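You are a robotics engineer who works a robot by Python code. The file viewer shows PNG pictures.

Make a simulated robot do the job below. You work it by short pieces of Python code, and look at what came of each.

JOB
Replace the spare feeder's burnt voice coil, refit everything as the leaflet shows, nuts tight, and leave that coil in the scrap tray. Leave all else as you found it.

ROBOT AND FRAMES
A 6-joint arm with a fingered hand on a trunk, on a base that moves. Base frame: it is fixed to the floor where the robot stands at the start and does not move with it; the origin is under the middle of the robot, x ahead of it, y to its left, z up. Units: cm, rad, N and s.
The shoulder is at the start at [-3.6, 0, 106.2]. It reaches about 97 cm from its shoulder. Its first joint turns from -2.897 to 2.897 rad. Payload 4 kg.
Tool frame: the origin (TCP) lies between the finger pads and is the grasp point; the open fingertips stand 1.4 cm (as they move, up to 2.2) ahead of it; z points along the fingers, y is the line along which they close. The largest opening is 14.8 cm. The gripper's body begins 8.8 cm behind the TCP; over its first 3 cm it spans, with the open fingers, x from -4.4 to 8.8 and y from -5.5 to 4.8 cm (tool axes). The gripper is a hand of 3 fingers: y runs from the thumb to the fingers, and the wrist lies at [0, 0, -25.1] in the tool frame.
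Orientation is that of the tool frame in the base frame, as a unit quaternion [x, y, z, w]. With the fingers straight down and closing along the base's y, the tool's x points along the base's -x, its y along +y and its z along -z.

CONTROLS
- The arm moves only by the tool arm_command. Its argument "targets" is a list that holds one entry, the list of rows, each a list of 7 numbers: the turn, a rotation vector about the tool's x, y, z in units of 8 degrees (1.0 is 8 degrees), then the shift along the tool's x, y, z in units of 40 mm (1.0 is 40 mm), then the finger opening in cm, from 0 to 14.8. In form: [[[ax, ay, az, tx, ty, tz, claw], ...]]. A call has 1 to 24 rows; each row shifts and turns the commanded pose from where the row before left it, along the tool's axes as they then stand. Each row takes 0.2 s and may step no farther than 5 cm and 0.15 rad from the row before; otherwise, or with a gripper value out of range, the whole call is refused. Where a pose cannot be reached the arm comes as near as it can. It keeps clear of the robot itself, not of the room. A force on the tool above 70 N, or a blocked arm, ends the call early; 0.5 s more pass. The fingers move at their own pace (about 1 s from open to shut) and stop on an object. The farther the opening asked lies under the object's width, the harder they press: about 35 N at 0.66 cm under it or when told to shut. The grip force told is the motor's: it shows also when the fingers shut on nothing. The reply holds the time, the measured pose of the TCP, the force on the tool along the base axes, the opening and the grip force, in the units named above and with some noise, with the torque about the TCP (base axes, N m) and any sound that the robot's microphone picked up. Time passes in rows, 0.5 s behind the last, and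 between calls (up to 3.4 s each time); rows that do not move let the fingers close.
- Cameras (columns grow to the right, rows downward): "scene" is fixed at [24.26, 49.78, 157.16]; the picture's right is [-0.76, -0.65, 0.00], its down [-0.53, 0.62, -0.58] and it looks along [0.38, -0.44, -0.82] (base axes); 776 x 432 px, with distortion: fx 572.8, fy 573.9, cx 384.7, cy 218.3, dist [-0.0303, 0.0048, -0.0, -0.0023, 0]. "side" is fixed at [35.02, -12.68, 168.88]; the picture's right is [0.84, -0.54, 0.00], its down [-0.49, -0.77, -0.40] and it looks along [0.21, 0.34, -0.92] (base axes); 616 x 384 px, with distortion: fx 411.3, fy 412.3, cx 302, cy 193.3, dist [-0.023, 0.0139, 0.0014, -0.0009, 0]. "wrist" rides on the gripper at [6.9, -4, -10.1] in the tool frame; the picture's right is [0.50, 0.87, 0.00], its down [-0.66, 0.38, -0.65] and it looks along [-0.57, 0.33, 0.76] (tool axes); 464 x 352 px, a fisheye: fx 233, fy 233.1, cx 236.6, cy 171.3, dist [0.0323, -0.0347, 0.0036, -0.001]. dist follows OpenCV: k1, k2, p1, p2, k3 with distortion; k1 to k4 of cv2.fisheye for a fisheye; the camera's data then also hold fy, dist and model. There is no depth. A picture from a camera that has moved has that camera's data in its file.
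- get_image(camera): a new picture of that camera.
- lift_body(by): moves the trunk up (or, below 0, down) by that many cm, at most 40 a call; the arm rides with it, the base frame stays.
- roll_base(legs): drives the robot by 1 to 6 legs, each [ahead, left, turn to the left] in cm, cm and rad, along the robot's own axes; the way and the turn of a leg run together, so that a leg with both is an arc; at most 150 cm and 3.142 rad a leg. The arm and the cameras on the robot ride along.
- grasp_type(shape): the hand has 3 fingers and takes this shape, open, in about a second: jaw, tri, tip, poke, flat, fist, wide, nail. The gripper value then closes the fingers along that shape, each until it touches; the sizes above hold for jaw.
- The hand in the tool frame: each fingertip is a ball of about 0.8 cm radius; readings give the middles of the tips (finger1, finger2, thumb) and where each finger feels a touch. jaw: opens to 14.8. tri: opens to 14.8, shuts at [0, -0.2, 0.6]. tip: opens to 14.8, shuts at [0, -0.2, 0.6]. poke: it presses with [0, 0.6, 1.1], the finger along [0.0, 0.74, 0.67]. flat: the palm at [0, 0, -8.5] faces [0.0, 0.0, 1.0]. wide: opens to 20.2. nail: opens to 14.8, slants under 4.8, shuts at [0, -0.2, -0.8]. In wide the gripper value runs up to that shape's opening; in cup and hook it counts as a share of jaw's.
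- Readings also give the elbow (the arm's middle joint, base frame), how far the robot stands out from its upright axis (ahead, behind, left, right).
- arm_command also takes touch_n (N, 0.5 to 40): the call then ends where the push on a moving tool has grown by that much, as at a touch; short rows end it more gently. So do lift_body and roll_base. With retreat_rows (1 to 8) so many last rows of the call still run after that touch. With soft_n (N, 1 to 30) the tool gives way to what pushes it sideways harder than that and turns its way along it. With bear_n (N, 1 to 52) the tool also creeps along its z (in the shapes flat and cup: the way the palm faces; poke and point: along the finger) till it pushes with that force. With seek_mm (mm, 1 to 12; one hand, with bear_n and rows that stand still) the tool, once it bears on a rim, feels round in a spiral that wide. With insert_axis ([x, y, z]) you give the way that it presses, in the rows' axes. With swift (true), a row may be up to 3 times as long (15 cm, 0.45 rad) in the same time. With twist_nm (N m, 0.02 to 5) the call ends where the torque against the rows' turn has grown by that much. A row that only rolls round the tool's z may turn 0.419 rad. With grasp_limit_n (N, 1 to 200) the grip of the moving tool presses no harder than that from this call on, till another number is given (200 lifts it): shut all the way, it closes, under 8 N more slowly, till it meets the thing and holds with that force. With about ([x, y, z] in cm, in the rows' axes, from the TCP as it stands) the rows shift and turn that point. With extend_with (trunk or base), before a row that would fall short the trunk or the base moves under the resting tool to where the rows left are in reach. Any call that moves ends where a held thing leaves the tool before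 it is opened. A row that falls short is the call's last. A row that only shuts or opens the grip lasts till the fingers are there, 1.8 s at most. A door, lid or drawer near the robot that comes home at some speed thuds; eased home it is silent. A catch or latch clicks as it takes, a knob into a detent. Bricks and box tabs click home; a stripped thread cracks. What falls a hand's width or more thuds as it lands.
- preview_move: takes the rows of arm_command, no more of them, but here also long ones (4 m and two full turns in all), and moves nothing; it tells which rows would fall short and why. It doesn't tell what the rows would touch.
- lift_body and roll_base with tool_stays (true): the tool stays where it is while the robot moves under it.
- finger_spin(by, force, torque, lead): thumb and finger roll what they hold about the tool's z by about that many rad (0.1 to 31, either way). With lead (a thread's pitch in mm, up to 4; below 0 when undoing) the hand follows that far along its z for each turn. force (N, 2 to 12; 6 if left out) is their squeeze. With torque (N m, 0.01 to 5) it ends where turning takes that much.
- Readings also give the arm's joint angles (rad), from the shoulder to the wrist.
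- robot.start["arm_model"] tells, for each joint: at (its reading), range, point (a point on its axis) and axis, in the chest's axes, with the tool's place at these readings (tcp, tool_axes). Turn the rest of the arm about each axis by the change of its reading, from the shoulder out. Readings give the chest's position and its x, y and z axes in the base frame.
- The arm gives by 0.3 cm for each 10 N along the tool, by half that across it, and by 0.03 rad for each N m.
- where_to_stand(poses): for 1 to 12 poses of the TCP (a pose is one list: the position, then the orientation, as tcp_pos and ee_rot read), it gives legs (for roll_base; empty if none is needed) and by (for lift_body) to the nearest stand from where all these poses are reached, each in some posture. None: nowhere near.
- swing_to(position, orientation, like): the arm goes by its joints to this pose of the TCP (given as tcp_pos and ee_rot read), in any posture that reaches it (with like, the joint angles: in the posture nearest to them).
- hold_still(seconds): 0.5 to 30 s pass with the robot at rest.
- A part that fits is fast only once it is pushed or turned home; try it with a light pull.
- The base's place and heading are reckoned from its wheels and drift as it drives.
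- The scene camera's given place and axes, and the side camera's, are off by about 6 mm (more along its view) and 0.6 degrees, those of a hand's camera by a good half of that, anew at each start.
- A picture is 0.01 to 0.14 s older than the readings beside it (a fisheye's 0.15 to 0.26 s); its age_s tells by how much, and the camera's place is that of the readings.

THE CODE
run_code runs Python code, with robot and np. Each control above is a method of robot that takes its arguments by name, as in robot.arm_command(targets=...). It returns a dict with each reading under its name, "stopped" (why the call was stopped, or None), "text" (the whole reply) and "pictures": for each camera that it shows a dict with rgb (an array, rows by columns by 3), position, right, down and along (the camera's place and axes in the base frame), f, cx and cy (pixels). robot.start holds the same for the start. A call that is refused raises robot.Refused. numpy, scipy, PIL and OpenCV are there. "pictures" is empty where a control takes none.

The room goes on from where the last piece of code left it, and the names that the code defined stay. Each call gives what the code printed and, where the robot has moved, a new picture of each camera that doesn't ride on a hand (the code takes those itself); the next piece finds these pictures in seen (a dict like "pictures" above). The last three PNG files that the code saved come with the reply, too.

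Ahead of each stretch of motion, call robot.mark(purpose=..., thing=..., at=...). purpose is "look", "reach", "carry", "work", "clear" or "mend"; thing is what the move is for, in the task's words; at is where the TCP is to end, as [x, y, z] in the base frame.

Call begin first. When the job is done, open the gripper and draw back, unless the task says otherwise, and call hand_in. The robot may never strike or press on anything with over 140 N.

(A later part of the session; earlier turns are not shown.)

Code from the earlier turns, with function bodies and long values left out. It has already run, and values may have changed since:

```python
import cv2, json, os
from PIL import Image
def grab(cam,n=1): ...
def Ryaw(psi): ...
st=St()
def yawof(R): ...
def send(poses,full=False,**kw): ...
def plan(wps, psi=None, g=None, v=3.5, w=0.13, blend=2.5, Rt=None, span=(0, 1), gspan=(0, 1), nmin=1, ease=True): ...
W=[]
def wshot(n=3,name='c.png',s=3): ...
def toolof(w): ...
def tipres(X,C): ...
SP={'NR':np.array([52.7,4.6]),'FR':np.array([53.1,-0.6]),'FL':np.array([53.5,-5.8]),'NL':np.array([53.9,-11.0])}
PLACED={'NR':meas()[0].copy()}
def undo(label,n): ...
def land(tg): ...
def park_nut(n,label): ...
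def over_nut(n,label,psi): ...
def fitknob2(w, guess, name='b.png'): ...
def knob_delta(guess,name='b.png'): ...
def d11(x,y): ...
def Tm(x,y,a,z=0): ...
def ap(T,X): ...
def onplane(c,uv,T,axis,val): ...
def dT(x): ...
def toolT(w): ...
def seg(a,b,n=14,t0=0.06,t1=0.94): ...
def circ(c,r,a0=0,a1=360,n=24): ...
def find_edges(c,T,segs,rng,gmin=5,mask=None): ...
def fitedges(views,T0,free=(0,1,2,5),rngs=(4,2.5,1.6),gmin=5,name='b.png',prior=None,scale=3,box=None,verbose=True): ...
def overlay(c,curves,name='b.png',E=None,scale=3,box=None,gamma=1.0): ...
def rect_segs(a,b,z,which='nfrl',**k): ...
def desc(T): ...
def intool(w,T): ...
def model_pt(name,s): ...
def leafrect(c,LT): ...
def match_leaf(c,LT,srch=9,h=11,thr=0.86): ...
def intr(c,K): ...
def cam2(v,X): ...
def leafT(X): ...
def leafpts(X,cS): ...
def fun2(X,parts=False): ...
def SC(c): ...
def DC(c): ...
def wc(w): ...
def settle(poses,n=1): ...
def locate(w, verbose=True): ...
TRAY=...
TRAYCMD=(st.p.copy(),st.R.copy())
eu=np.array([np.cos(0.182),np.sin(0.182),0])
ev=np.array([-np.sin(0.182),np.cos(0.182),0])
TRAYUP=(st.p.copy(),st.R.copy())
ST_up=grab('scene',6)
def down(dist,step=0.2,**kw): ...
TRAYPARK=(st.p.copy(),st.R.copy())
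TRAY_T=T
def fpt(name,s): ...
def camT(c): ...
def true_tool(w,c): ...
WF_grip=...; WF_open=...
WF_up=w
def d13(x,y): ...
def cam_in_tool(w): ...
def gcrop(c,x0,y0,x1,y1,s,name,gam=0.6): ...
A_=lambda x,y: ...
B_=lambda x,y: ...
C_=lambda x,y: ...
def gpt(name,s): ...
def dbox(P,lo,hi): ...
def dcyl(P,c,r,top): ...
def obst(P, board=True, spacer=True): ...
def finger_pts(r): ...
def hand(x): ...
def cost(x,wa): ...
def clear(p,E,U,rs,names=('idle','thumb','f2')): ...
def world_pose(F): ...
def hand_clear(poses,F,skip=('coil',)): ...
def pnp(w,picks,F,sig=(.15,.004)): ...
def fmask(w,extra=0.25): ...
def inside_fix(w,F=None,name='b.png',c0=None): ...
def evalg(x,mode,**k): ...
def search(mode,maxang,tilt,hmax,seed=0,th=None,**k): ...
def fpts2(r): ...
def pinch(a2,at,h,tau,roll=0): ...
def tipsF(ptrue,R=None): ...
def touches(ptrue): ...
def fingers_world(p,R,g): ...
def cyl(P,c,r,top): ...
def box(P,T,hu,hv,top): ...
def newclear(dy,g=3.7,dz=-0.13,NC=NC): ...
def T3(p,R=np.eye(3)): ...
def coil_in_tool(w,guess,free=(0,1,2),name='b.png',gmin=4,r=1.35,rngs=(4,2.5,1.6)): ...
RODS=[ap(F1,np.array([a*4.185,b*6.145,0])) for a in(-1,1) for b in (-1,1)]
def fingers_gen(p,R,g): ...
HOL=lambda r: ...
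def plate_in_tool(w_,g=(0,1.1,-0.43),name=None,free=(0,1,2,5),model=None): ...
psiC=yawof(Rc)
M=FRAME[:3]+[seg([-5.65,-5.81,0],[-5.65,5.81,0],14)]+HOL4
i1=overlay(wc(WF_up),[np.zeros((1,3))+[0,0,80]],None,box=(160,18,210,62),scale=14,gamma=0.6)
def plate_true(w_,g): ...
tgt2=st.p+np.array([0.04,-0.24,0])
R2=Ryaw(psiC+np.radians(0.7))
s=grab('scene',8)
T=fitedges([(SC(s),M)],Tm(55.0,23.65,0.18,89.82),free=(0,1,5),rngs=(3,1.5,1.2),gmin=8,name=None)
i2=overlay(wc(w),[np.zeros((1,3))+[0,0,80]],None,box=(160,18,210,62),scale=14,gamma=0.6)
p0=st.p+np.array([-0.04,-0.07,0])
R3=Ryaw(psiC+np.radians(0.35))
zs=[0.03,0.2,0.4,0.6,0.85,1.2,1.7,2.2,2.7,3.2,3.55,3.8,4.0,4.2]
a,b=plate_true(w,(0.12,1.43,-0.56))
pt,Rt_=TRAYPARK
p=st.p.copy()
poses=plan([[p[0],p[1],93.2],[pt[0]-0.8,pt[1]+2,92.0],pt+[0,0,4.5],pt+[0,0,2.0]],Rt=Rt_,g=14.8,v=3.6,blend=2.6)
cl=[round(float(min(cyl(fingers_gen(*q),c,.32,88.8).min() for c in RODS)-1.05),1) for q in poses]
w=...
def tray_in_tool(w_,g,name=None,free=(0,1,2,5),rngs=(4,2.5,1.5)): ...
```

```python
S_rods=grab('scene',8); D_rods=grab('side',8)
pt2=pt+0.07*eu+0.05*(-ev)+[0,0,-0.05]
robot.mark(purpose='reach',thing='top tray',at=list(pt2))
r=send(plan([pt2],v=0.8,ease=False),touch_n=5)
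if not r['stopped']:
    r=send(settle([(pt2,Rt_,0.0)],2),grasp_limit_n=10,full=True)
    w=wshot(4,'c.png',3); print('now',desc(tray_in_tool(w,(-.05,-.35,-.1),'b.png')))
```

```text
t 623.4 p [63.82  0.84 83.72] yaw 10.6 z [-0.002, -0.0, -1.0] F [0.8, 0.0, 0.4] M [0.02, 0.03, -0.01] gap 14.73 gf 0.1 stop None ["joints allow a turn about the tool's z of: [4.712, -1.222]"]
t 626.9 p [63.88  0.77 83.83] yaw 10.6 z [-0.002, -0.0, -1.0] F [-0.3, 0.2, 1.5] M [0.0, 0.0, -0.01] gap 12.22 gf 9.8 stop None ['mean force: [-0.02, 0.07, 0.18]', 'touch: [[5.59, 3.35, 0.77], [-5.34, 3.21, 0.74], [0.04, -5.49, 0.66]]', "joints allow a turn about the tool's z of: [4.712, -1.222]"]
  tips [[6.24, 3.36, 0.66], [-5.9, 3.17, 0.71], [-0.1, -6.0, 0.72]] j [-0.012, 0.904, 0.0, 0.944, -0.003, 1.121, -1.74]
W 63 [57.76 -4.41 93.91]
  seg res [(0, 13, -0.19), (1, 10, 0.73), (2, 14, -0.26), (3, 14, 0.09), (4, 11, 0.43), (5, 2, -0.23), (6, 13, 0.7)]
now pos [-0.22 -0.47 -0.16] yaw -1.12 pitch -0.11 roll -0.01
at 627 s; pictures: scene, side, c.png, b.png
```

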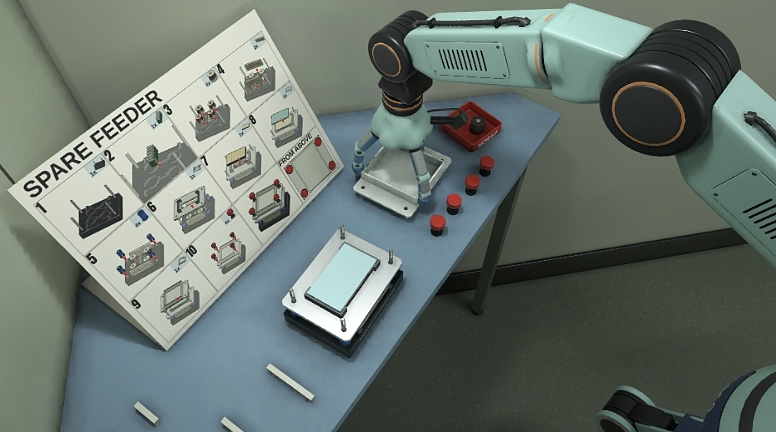

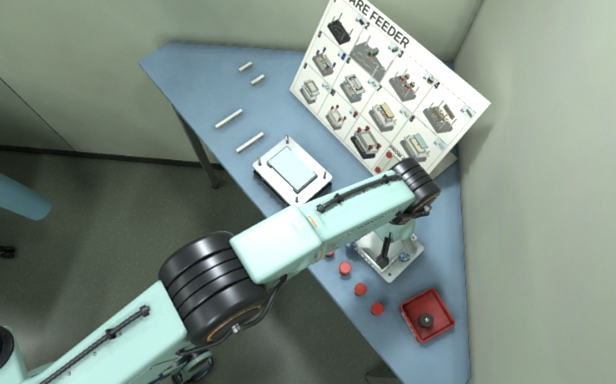

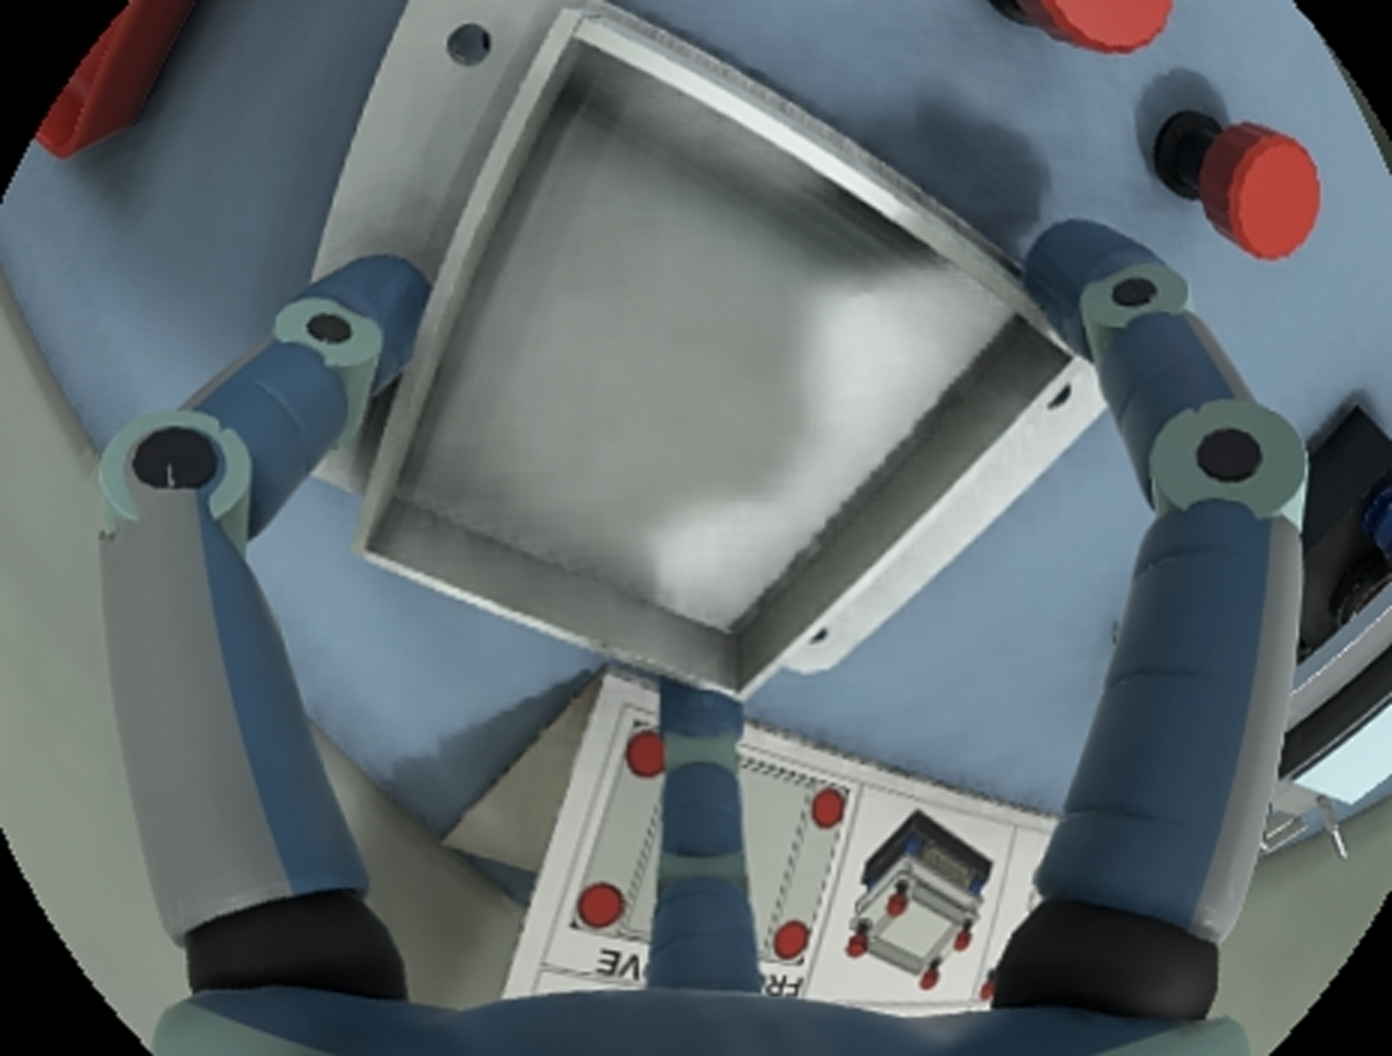

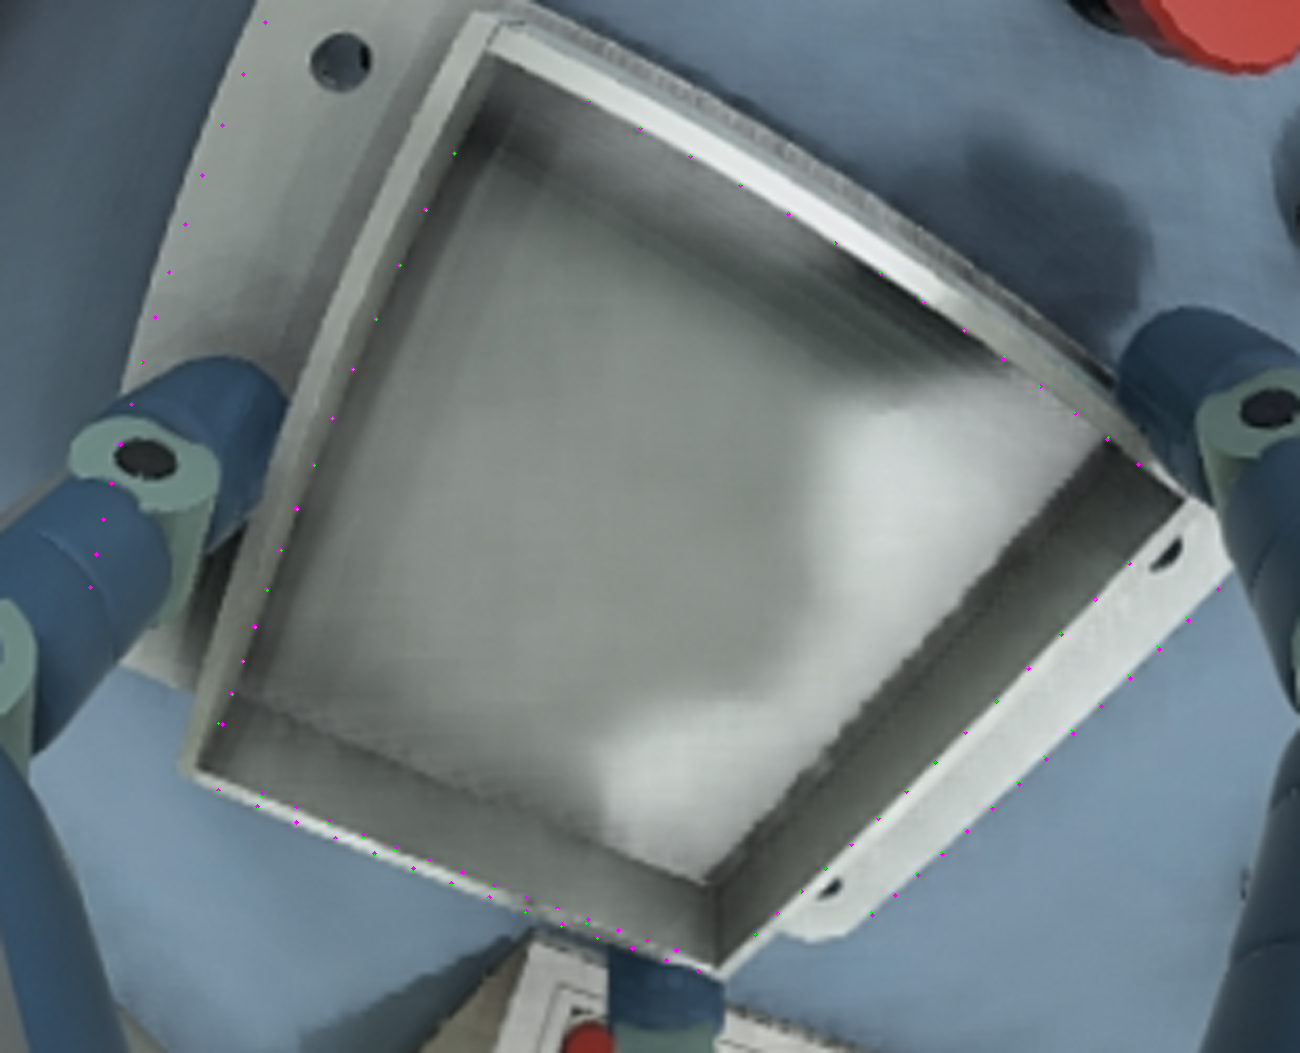

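```python
for i,sg in enumerate(TRAY): print(i,np.round(sg[0][0],2),np.round(sg[0][-1],2),len(sg[0]))
TRAY2=TRAY+[circ([-4.185,-6.145,-1.63],0.35,n=16)]
def tray_in_tool(w_,g,name=None,free=(0,1,2,5),rngs=(3,2,1.3),yaw=0):
    p,R=toolof(w_); ps_=yawof(R); T0=Tm(*p[:2],ps_,p[2])@Tm(g[0],g[1],np.radians(yaw),g[2])
    T=fitedges([(wc(w_),TRAY2,fmask(w_,0.1))],T0,free=free,rngs=rngs,name=name,verbose=name is not None); return intool(w_,T)
def tray_true(w_,g,yaw=0,name=None):
    Tt=true_tool(w_,locate(w_,False)); P=tray_in_tool(w_,g,yaw=yaw,name=name); P6=tray_in_tool(w_,P[:3,3],free=range(6),yaw=np.degrees(np.arctan2(P[1,0],P[0,0])))
    print('  in tool',desc(P),'|',desc(P6)); print('  true   ',desc(Tt@P),'|',desc(Tt@P6)); return P,Tt
for nm,g in (('WT_open',(0,0,-.08)),('WT_grip',(-.1,-.22,-.08)),('WT_up',(-.11,-.32,-.08))): print(nm); tray_true(globals()[nm],g,name='a.png' if nm=='WT_open' else None)
print('now'); Pn,_=tray_true(w,(-.15,-.72,-.1),-1,'b.png')
```

```text
0 [-5.17 -3.54  0.  ] [-5.17  3.54  0.  ] 14
1 [ 5.17 -3.54  0.  ] [5.17 3.54 0.  ] 14
2 [-4.14 -4.42  0.  ] [ 4.14 -4.42  0.  ] 14
3 [-4.14  4.42  0.  ] [4.14 4.42 0.  ] 14
4 [ 5.5  -4.18  0.  ] [5.5  4.18 0.  ] 14
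5 [-4.31 -7.33 -1.63] [ 4.31 -7.33 -1.63] 14
6 [-4.31  7.33 -1.63] [ 4.31  7.33 -1.63] 14
WT_open
  seg res [(0, 14, 0.07), (1, 12, -0.2), (2, 14, 0.1), (3, 14, -0.78), (4, 11, -0.39), (5, 14, 0.1), (6, 13, 0.01), (7, 14, 0.13)]
  in tool pos [-0.04  0.03 -0.02] yaw -0.04 pitch -0.11 roll -0.01 | pos [-0.06  0.03  0.04] yaw -0.15 pitch 0.65 roll 0.25
  true    pos [55.09 23.62 89.5 ] yaw 10.30 pitch -0.00 roll 0.01 | pos [55.07 23.62 89.57] yaw 10.20 pitch 0.76 roll 0.26
WT_grip
  in tool pos [-0.11 -0.21 -0.06] yaw 0.01 pitch 0.00 roll 0.00 | pos [-0.12 -0.2  -0.02] yaw -0.02 pitch 0.62 roll -0.07
  true    pos [55.06 23.55 89.5 ] yaw 10.24 pitch -0.03 roll 0.04 | pos [55.05 23.56 89.55] yaw 10.21 pitch 0.59 roll -0.03
WT_up
  in tool pos [-0.1  -0.3  -0.11] yaw -0.45 pitch -0.11 roll -0.01 | pos [-0.1  -0.33 -0.09] yaw -0.34 pitch 0.48 roll 0.32
  true    pos [55.04 23.57 93.39] yaw 9.87 pitch -0.00 roll -0.02 | pos [55.04 23.54 93.42] yaw 9.98 pitch 0.59 roll 0.30
now
  seg res [(0, 13, 0.08), (1, 11, -0.08), (2, 11, 0.63), (3, 14, -0.67), (4, 11, -0.26), (5, 9, 0.43), (6, 13, 0.1), (7, 16, -0.03)]
  in tool pos [-0.25 -0.62 -0.07] yaw -1.25 pitch -0.11 roll -0.01 | pos [-0.25 -0.62 -0.04] yaw -1.24 pitch 0.32 roll -0.08
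  true    pos [63.63  0.33 83.69] yaw 9.40 pitch 0.08 roll -0.12 | pos [63.62  0.33 83.72] yaw 9.40 pitch 0.51 roll -0.20
at 627 s; pictures: a.png, b.png
```

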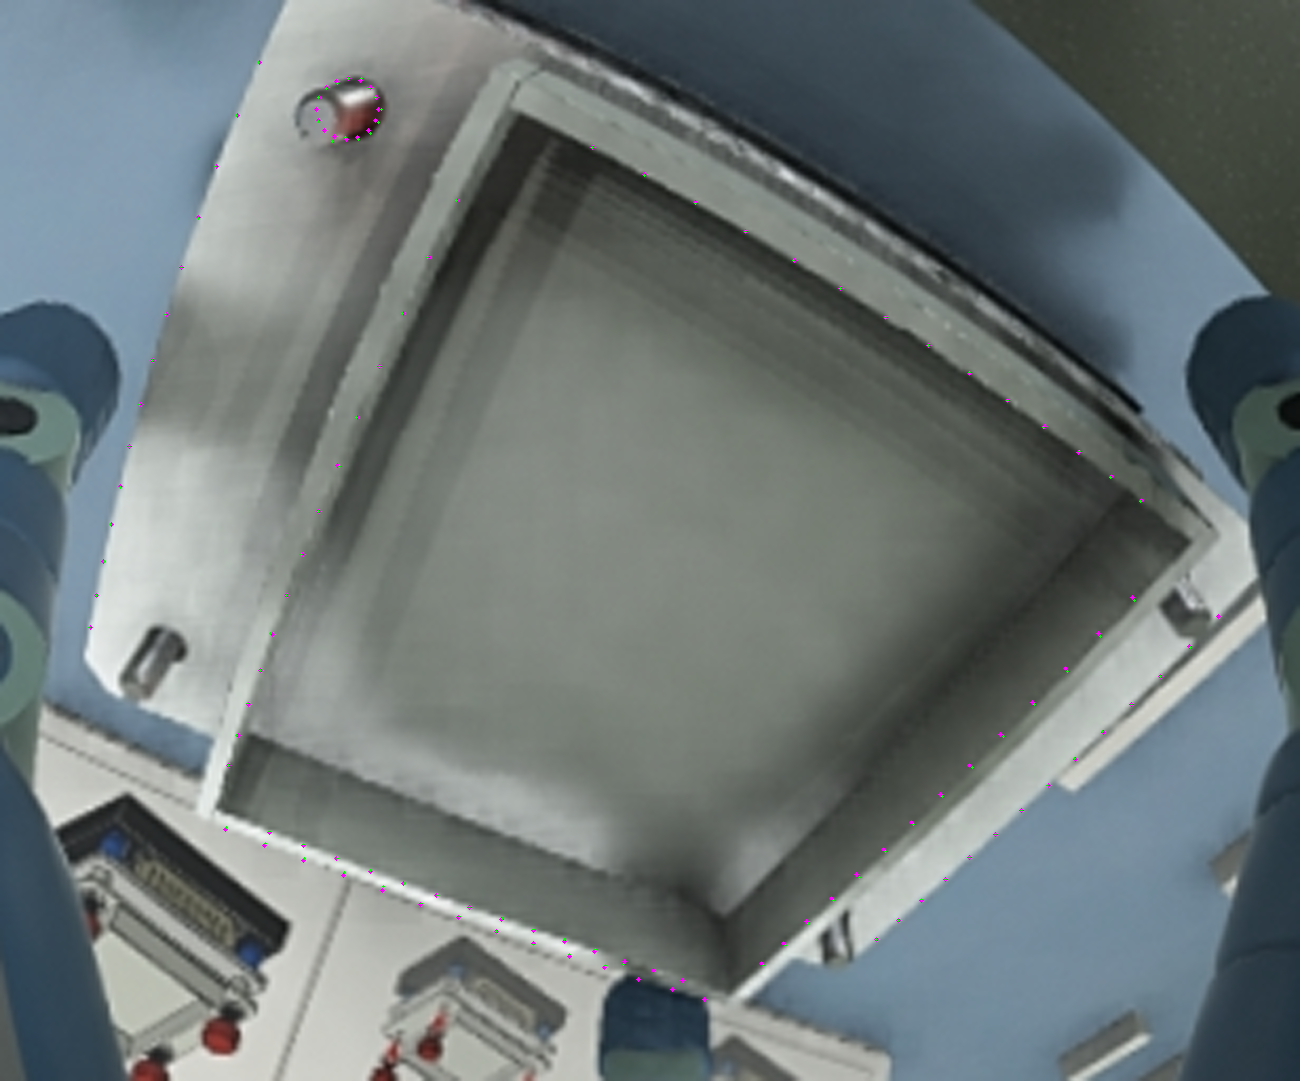

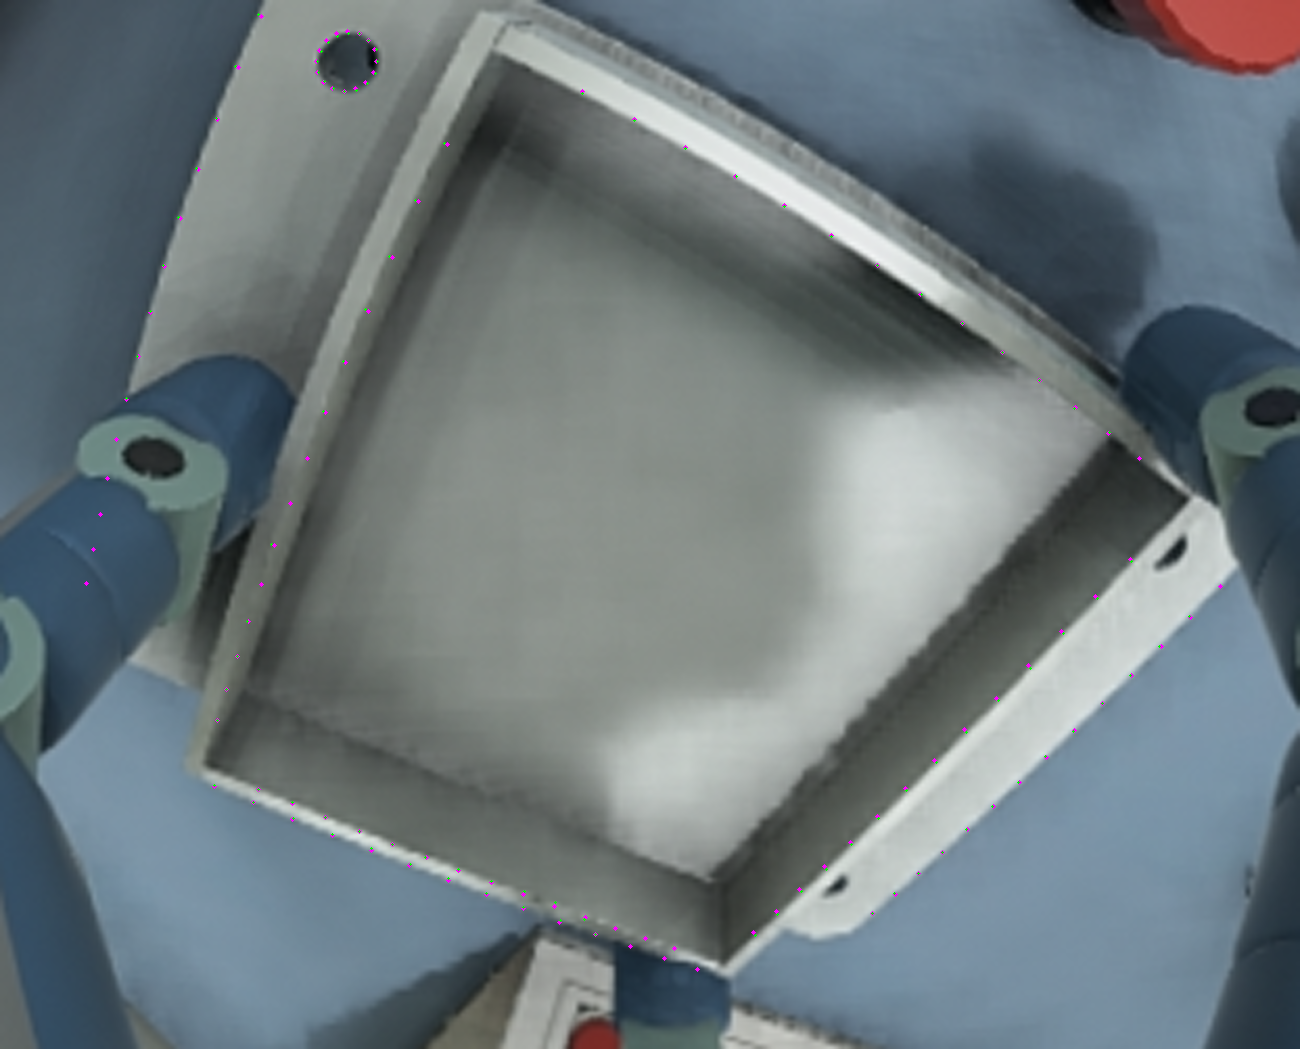

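```python
Rtt=Ryaw(np.radians(11.55)); tg=np.array([55.17,24.25,93.05])
robot.mark(purpose='carry',thing='top tray',at=[55.17,24.25,89.45])
p=st.p.copy()
first=[(p+[0,0,z],st.R,st.g) for z in (0.3,1.1)]
sp_,st.p=st.p.copy(),first[-1][0].copy()
poses=plan([[p[0],p[1],94.8],[tg[0],tg[1],95.2],tg],Rt=Rtt,v=2.8,blend=3.5,span=(0.3,0.85)); st.p=sp_
poses=first+poses
for q in poses: print(np.round(q[0],1),end=' ')
r=send(settle(poses,1),full=True)
w=wshot(6,'c.png',3); Pn,Tt=tray_true(w,(-.25,-.62,-.1),-1.25,'b.png')
s=grab('scene',8)
for nm,ss,z in (('up ref',ST_up,93.40),('now',s,(Tt@Pn)[2,3])):
    T=fitedges([(SC(ss),TRAY2+[circ([a*4.185,6.145,-1.63],0.35,n=12) for a in (-1,1)])],Tm(55.06,23.62,0.18,z),free=(0,1,5),rngs=(2.5,1.5,1.2),gmin=8,name='a.png' if nm=='now' else None); print(nm,desc(T))
```

```text
[63.9  0.8 84. ] [63.9  0.8 84.8] [63.9  0.8 85.6] [63.9  0.8 87.7] [63.9  0.8 90.4] [63.8  1.  93. ] [63.1  2.9 94.7] [62.2  5.4 94.9] [61.2  7.9 94.9] [60.3 10.5 95. ] [59.4 13.  95. ] [58.4 15.5 95.1] [57.5 18.  95.1] [56.5 20.5 95.1] [55.6 23.  94.9] [55.2 24.2 93.7] [55.2 24.2 93. ] t 630.6 p [55.2  24.31 93.12] yaw 11.4 z [-0.008, 0.001, -1.0] F [0.8, 0.0, -0.7] M [0.01, -0.01, -0.03] gap 12.17 gf 9.3 stop None ['touch: [[5.6, 3.34, 0.74], [-5.42, 3.31, 0.72], [-0.04, -5.39, 0.71]]', "joints allow a turn about the tool's z of: [4.363, -1.571]"]
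  tips [[6.24, 3.36, 0.66], [-5.9, 3.17, 0.71], [-0.04, -6.02, 0.75]] j [-0.41, 0.681, 0.0, 1.133, -0.072, 1.175, -1.339]
W 64 [ 49.19  18.83 103.36]
  seg res [(0, 13, 0.19), (1, 11, -0.45), (2, 12, 0.66), (3, 14, -0.63), (4, 11, -0.45), (5, 9, 0.57), (6, 13, -0.12), (7, 16, -0.02)]
  in tool pos [-0.23 -0.57 -0.1 ] yaw -0.99 pitch -0.45 roll -0.15 | pos [-0.23 -0.61 -0.07] yaw -0.81 pitch 0.19 roll 0.28
  true    pos [55.06 23.54 93.31] yaw 10.41 pitch -0.06 roll -0.06 | pos [55.07 23.5  93.33] yaw 10.59 pitch 0.57 roll 0.37
  seg res [(0, 12, 0.28), (1, 7, 0.09), (2, 7, 0.4), (3, 14, 0.3), (4, 7, -0.32), (5, 8, 0.1), (6, 14, -0.59), (7, 16, -0.28), (8, 12, -0.1), (9, 12, -0.2)]
up ref pos [54.99 23.57 93.4 ] yaw 10.32 pitch 0.00 roll 0.00
  seg res [(0, 12, 0.28), (1, 6, -0.03), (2, 7, 0.41), (3, 14, 0.3), (4, 6, -0.33), (5, 7, -0.09), (6, 14, -0.45), (7, 16, -0.05), (8, 12, -0.13), (9, 12, -0.2)]
now pos [54.87 23.73 93.31] yaw 10.77 pitch 0.00 roll 0.00
at 631 s; pictures: scene, side, c.png, b.png, a.png
```

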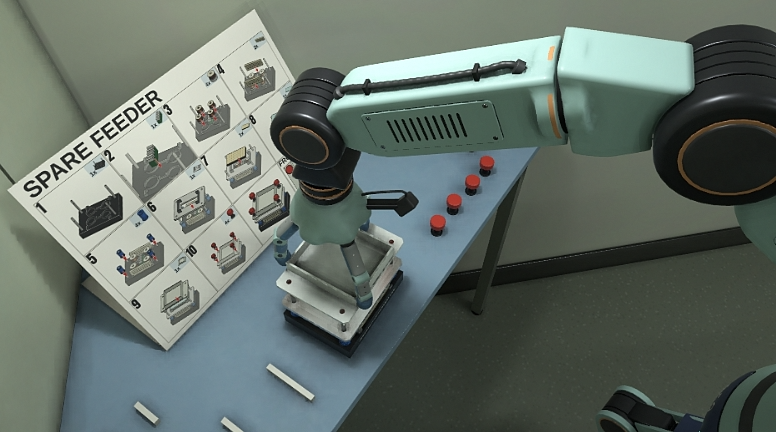

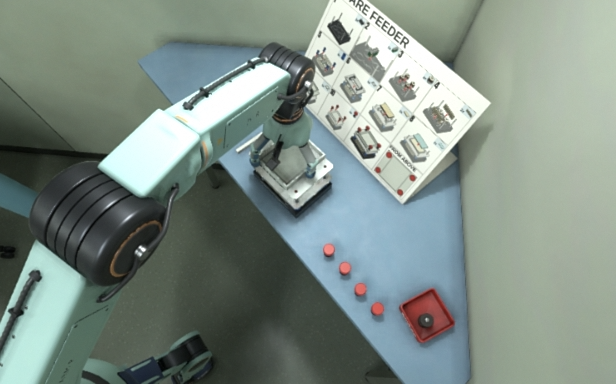

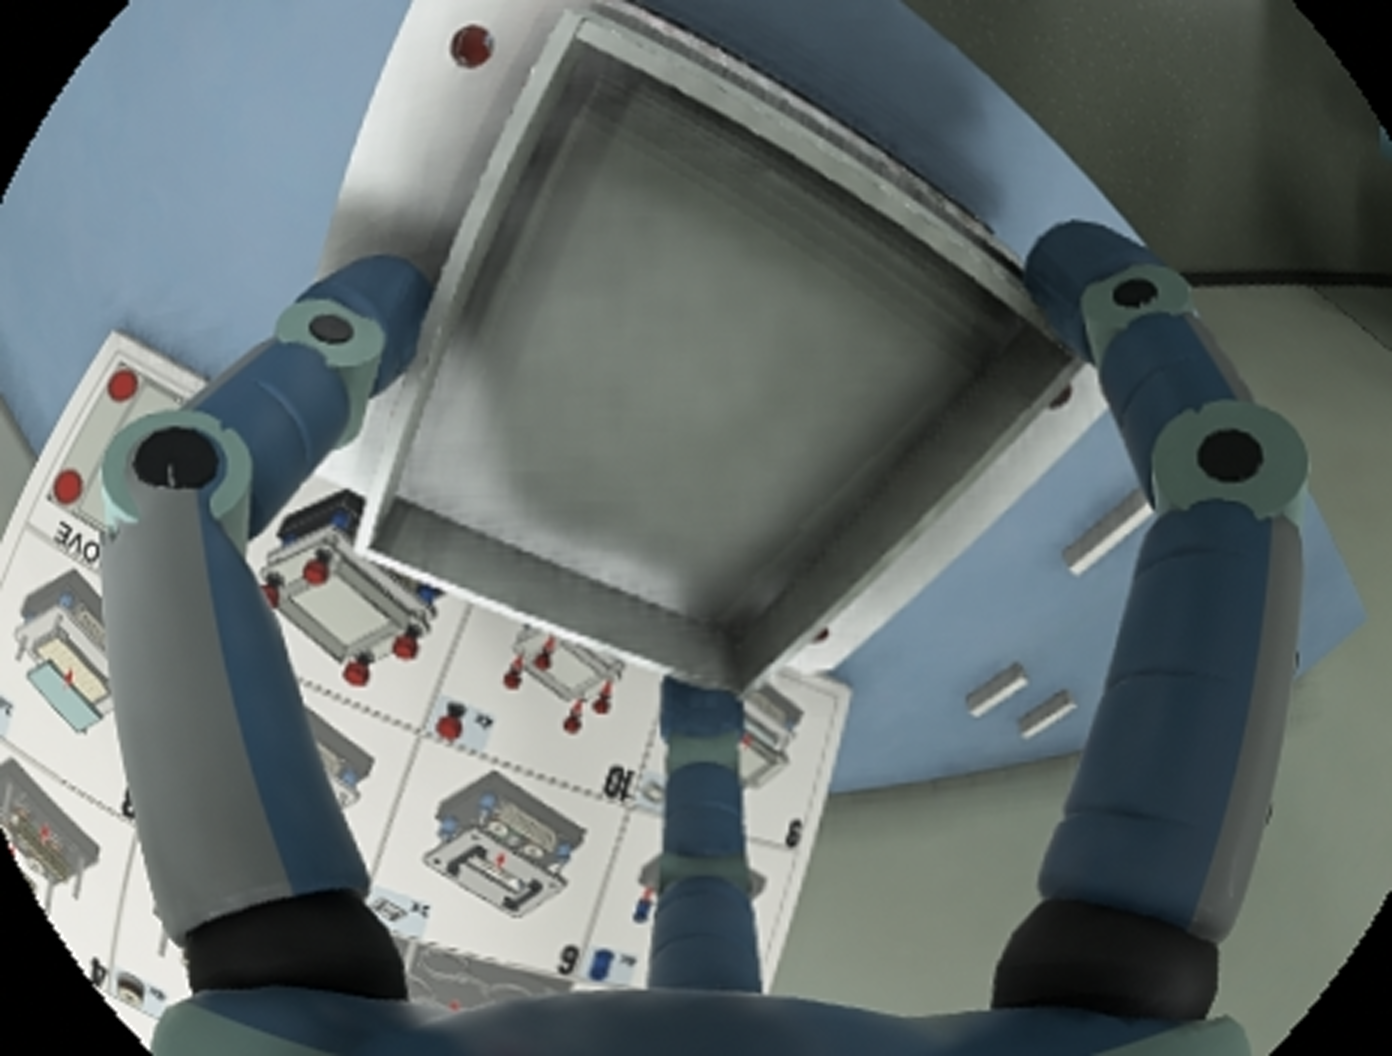

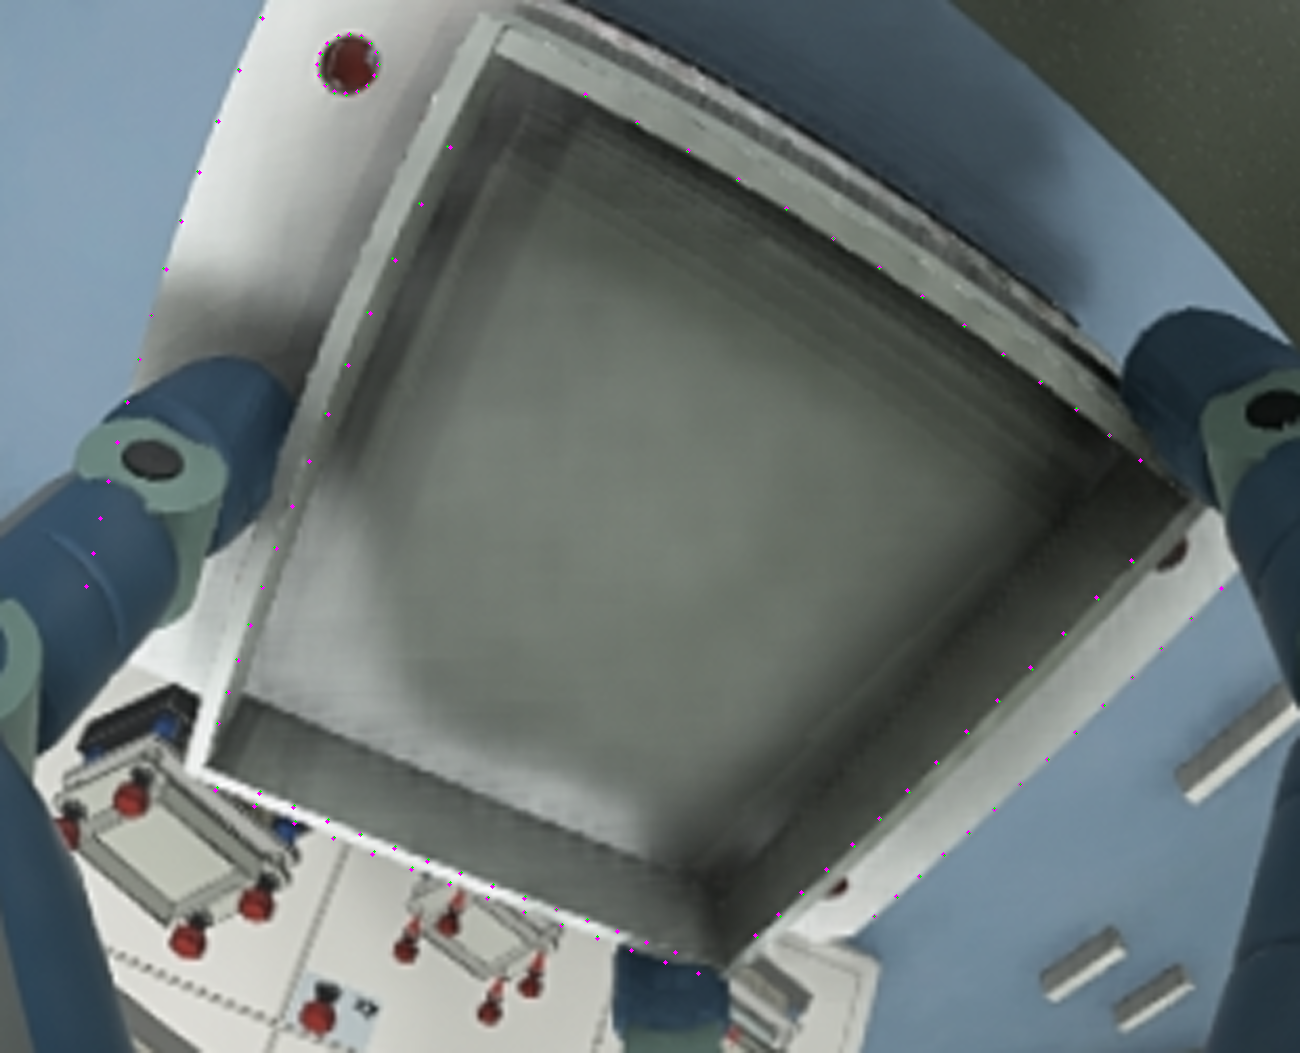

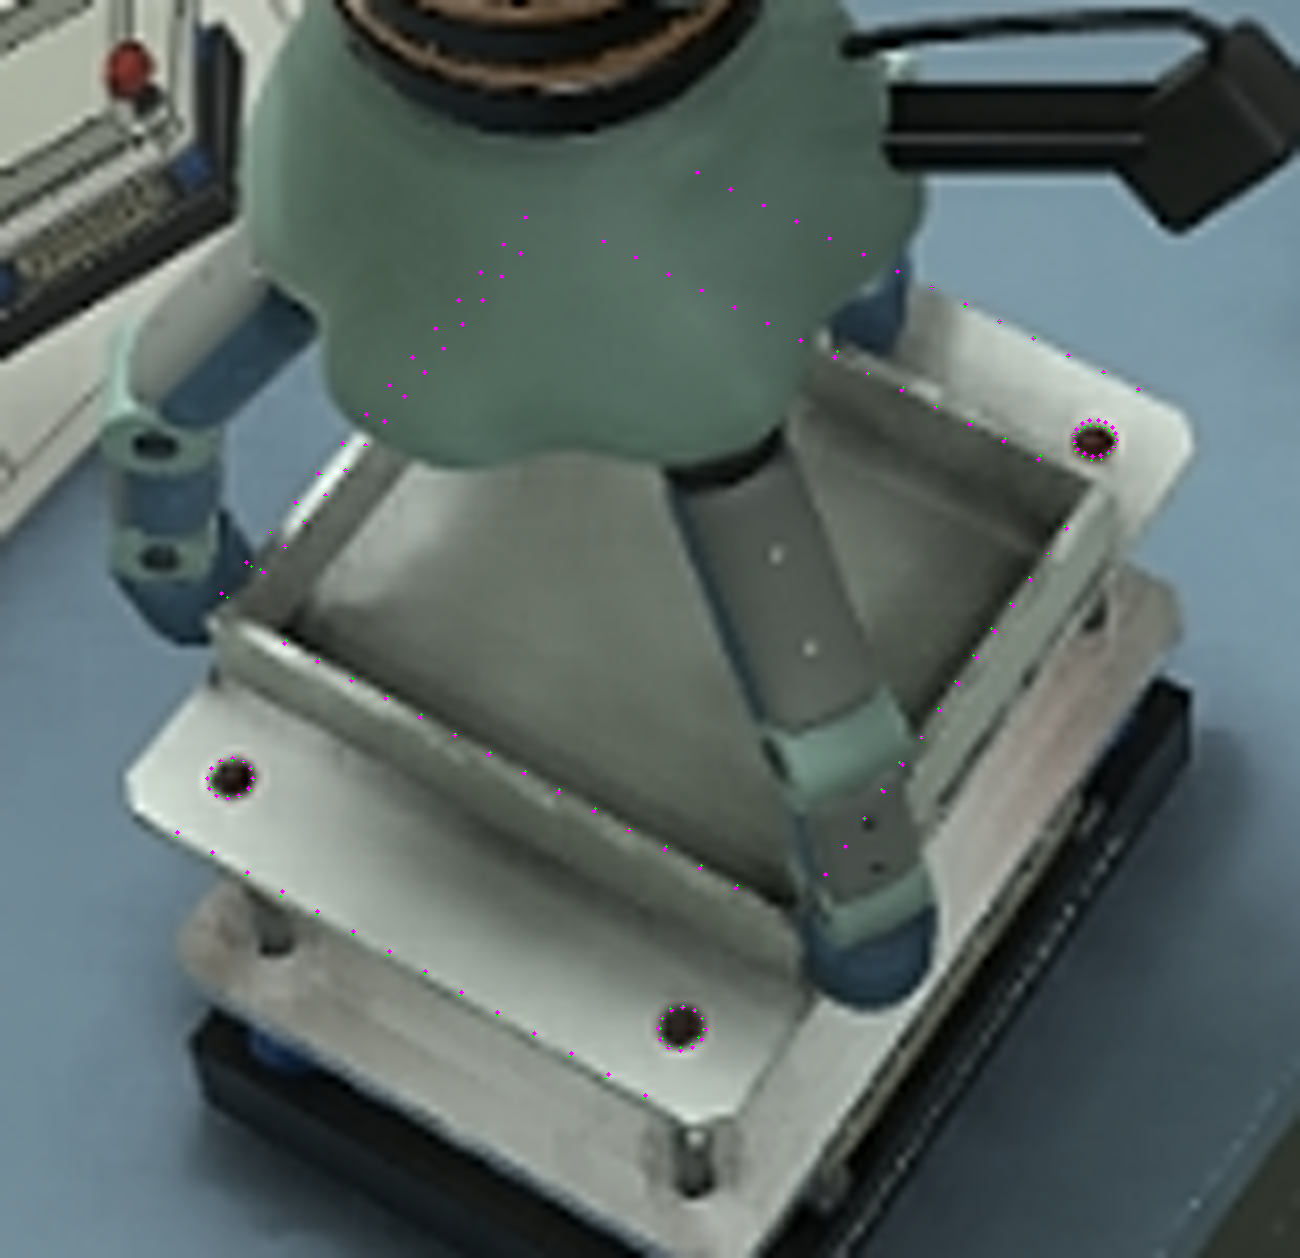

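```python
p0=st.p+np.array([0.02,-0.01,0]); R3=Ryaw(np.radians(11.4))
zs=[0.25,0.45,0.65,0.85,1.1,1.5,2.0,2.5,2.9,3.2,3.45,3.65,3.85]
r=send([(p0-[0,0,z],R3,st.g) for z in zs],touch_n=4,full=True)
w=wshot(4,'c.png',3); Pn,Tt=tray_true(w,(-.23,-.6,-.1),-1.0)
```

```text
t 633.9 p [55.23 24.23 89.51] yaw 11.4 z [-0.004, -0.0, -1.0] F [0.2, -1.4, 0.6] M [-0.01, 0.01, -0.04] gap 12.18 gf 9.5 stop stopped in row 13: the force on the tool changed by as much as was asked; the commanded pose now lies on the row's line, as far along as the tool got ['touch: [[5.56, 3.45, 0.74], [-5.47, 3.31, 0.69], [0.03, -5.43, 0.75]]', "joints allow a turn about the tool's z of: [4.189, -1.571]", "stopped in row 13: the force on the tool changed by as much as was asked; the commanded pose now lies on the row's line, as far along as the tool got"]
  tips [[6.24, 3.36, 0.66], [-5.92, 3.29, 0.72], [-0.04, -6.02, 0.75]] j [-0.405, 0.721, 0.0, 1.166, -0.075, 1.1, -1.333]
W 65 [49.24 18.91 99.61]
  in tool pos [-0.24 -0.58 -0.08] yaw -0.89 pitch -0.23 roll -0.02 | pos [-0.24 -0.56 -0.05] yaw -0.90 pitch 0.34 roll -0.06
  true    pos [55.07 23.61 89.5 ] yaw 10.37 pitch -0.04 roll 0.02 | pos [55.07 23.62 89.53] yaw 10.36 pitch 0.53 roll -0.02
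at 634 s; pictures: scene, side, c.png
```

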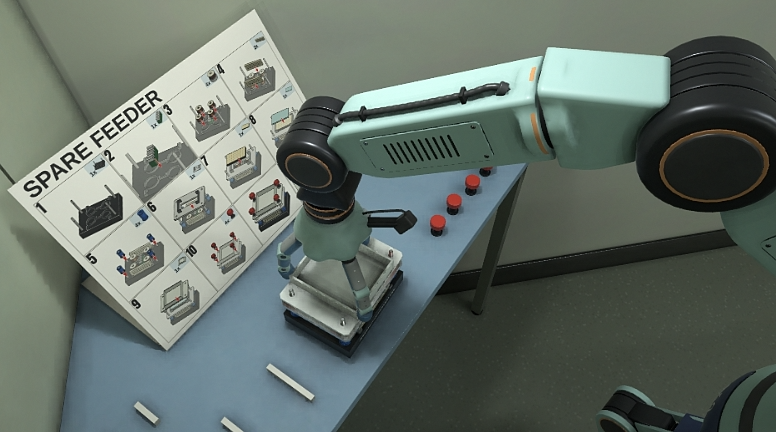

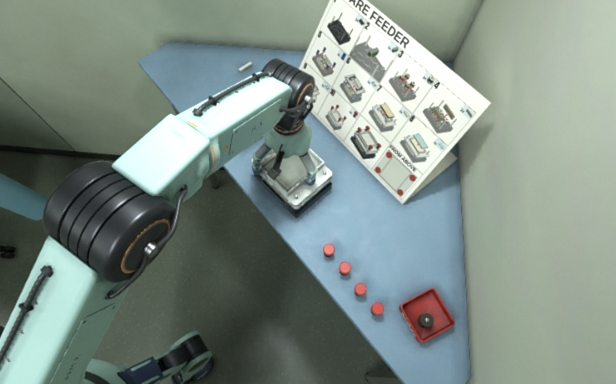

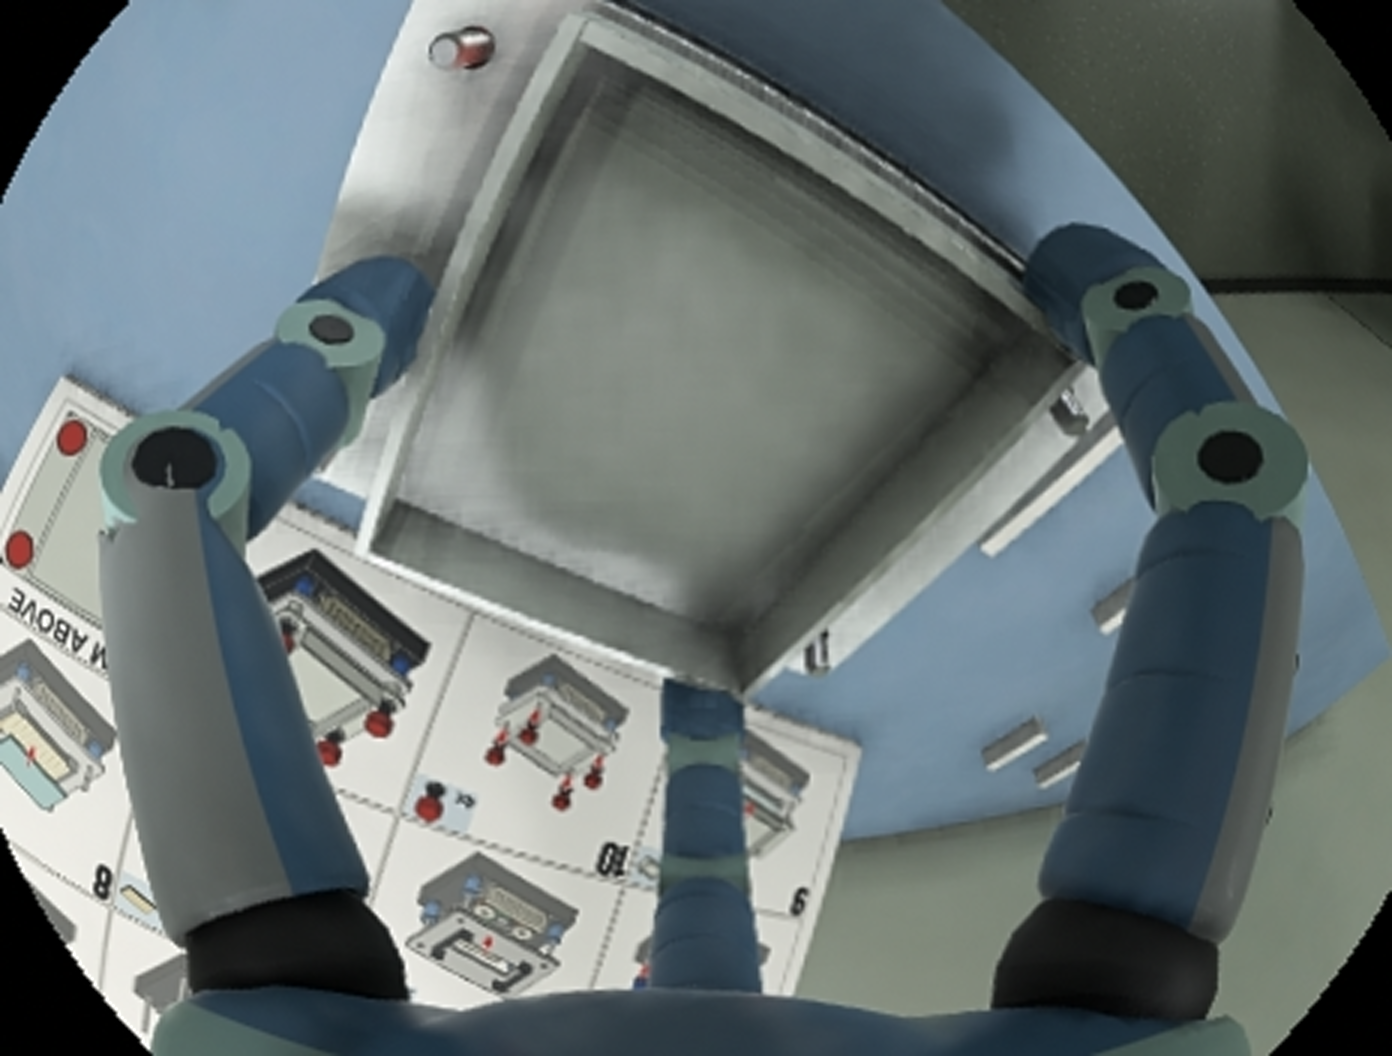

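```python
print(PLACED,SP)
st.p=np.r_[p0[:2],89.45]; st.R=R3
robot.mark(purpose='clear',thing='top tray',at=list(st.p+[0,0,4]))
send([(st.p.copy(),st.R,14.0)])
PSN=np.radians(36.4); ZB=83.28
n='NR'; q=np.array([*SP[n],ZB])
robot.mark(purpose='reach',thing='thumb nut 1',at=list(q))
p=st.p.copy()
poses=plan([[p[0],p[1],93.6],[q[0],q[1]+1.5,93.0],q+[0,0,4.5],q+[0,0,1.8]],psi=PSN,g=3.8,v=3.6,blend=2.6,span=(0.15,0.8),gspan=(0.15,0.65))
TT=Tm(55.07,23.61,0.18)
cl=[round(float(box(fingers_gen(*q_),TT,5.6,7.4,89.5).min()-1.0),1) for q_ in poses]; print(cl)
if min(cl[2:])>0.6:
    r=send(settle(poses,1),full=True)
    dl=knob_delta(np.array([*SP[n],82.9])); print(dl)
    Image.fromarray(cv2.resize(W[-1]['rgb'],None,fx=3,fy=3,interpolation=cv2.INTER_CUBIC)).save('c.png')
```

```text
{'NR': array([52.61,  4.73, 83.19]), 'FR': array([53.19, -0.46, 83.42]), 'FL': array([53.54, -5.81, 83.14]), 'NL': array([ 53.94, -10.94,  83.13])} {'NR': array([52.7,  4.6]), 'FR': array([53.1, -0.6]), 'FL': array([53.5, -5.8]), 'NL': array([ 53.9, -11. ])}
t 635.1 p [55.22 24.25 89.48] yaw 11.5 z [-0.004, -0.0, -1.0] F [-0.2, 0.1, -0.1] M [0.01, 0.0, 0.04] gap 13.93 gf 0.1 stop None ['mean force: [-0.08, -0.5, 0.54]', "joints allow a turn about the tool's z of: [4.189, -1.571]"]
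[-0.6, 1.7, 2.4, 2.3, 2.2, 2.6, 5.2, 6.4, 5.6, 5.3, 5.3]
t 637.9 p [52.74  4.63 85.09] yaw 36.4 z [0.001, -0.004, -1.0] F [0.3, -0.4, -0.3] M [0.01, -0.01, 0.0] gap 3.71 gf 0.0 stop None ["joints allow a turn about the tool's z of: [5.061, -0.873]"]
  tips [[2.32, 1.29, 0.63], [-2.4, 1.26, 0.59], [-0.05, -2.63, 0.62]] j [-0.086, 0.583, 0.0, 1.559, -0.024, 0.827, -2.107]
W 66 [49.4  -2.78 95.28]
knob [52.501  4.56  83.15 ] in tool [0.136 0.078 2.026] e 0.009
[-0.132 -0.    -1.576]
at 638 s; pictures: scene, side, b.png, c.png
```

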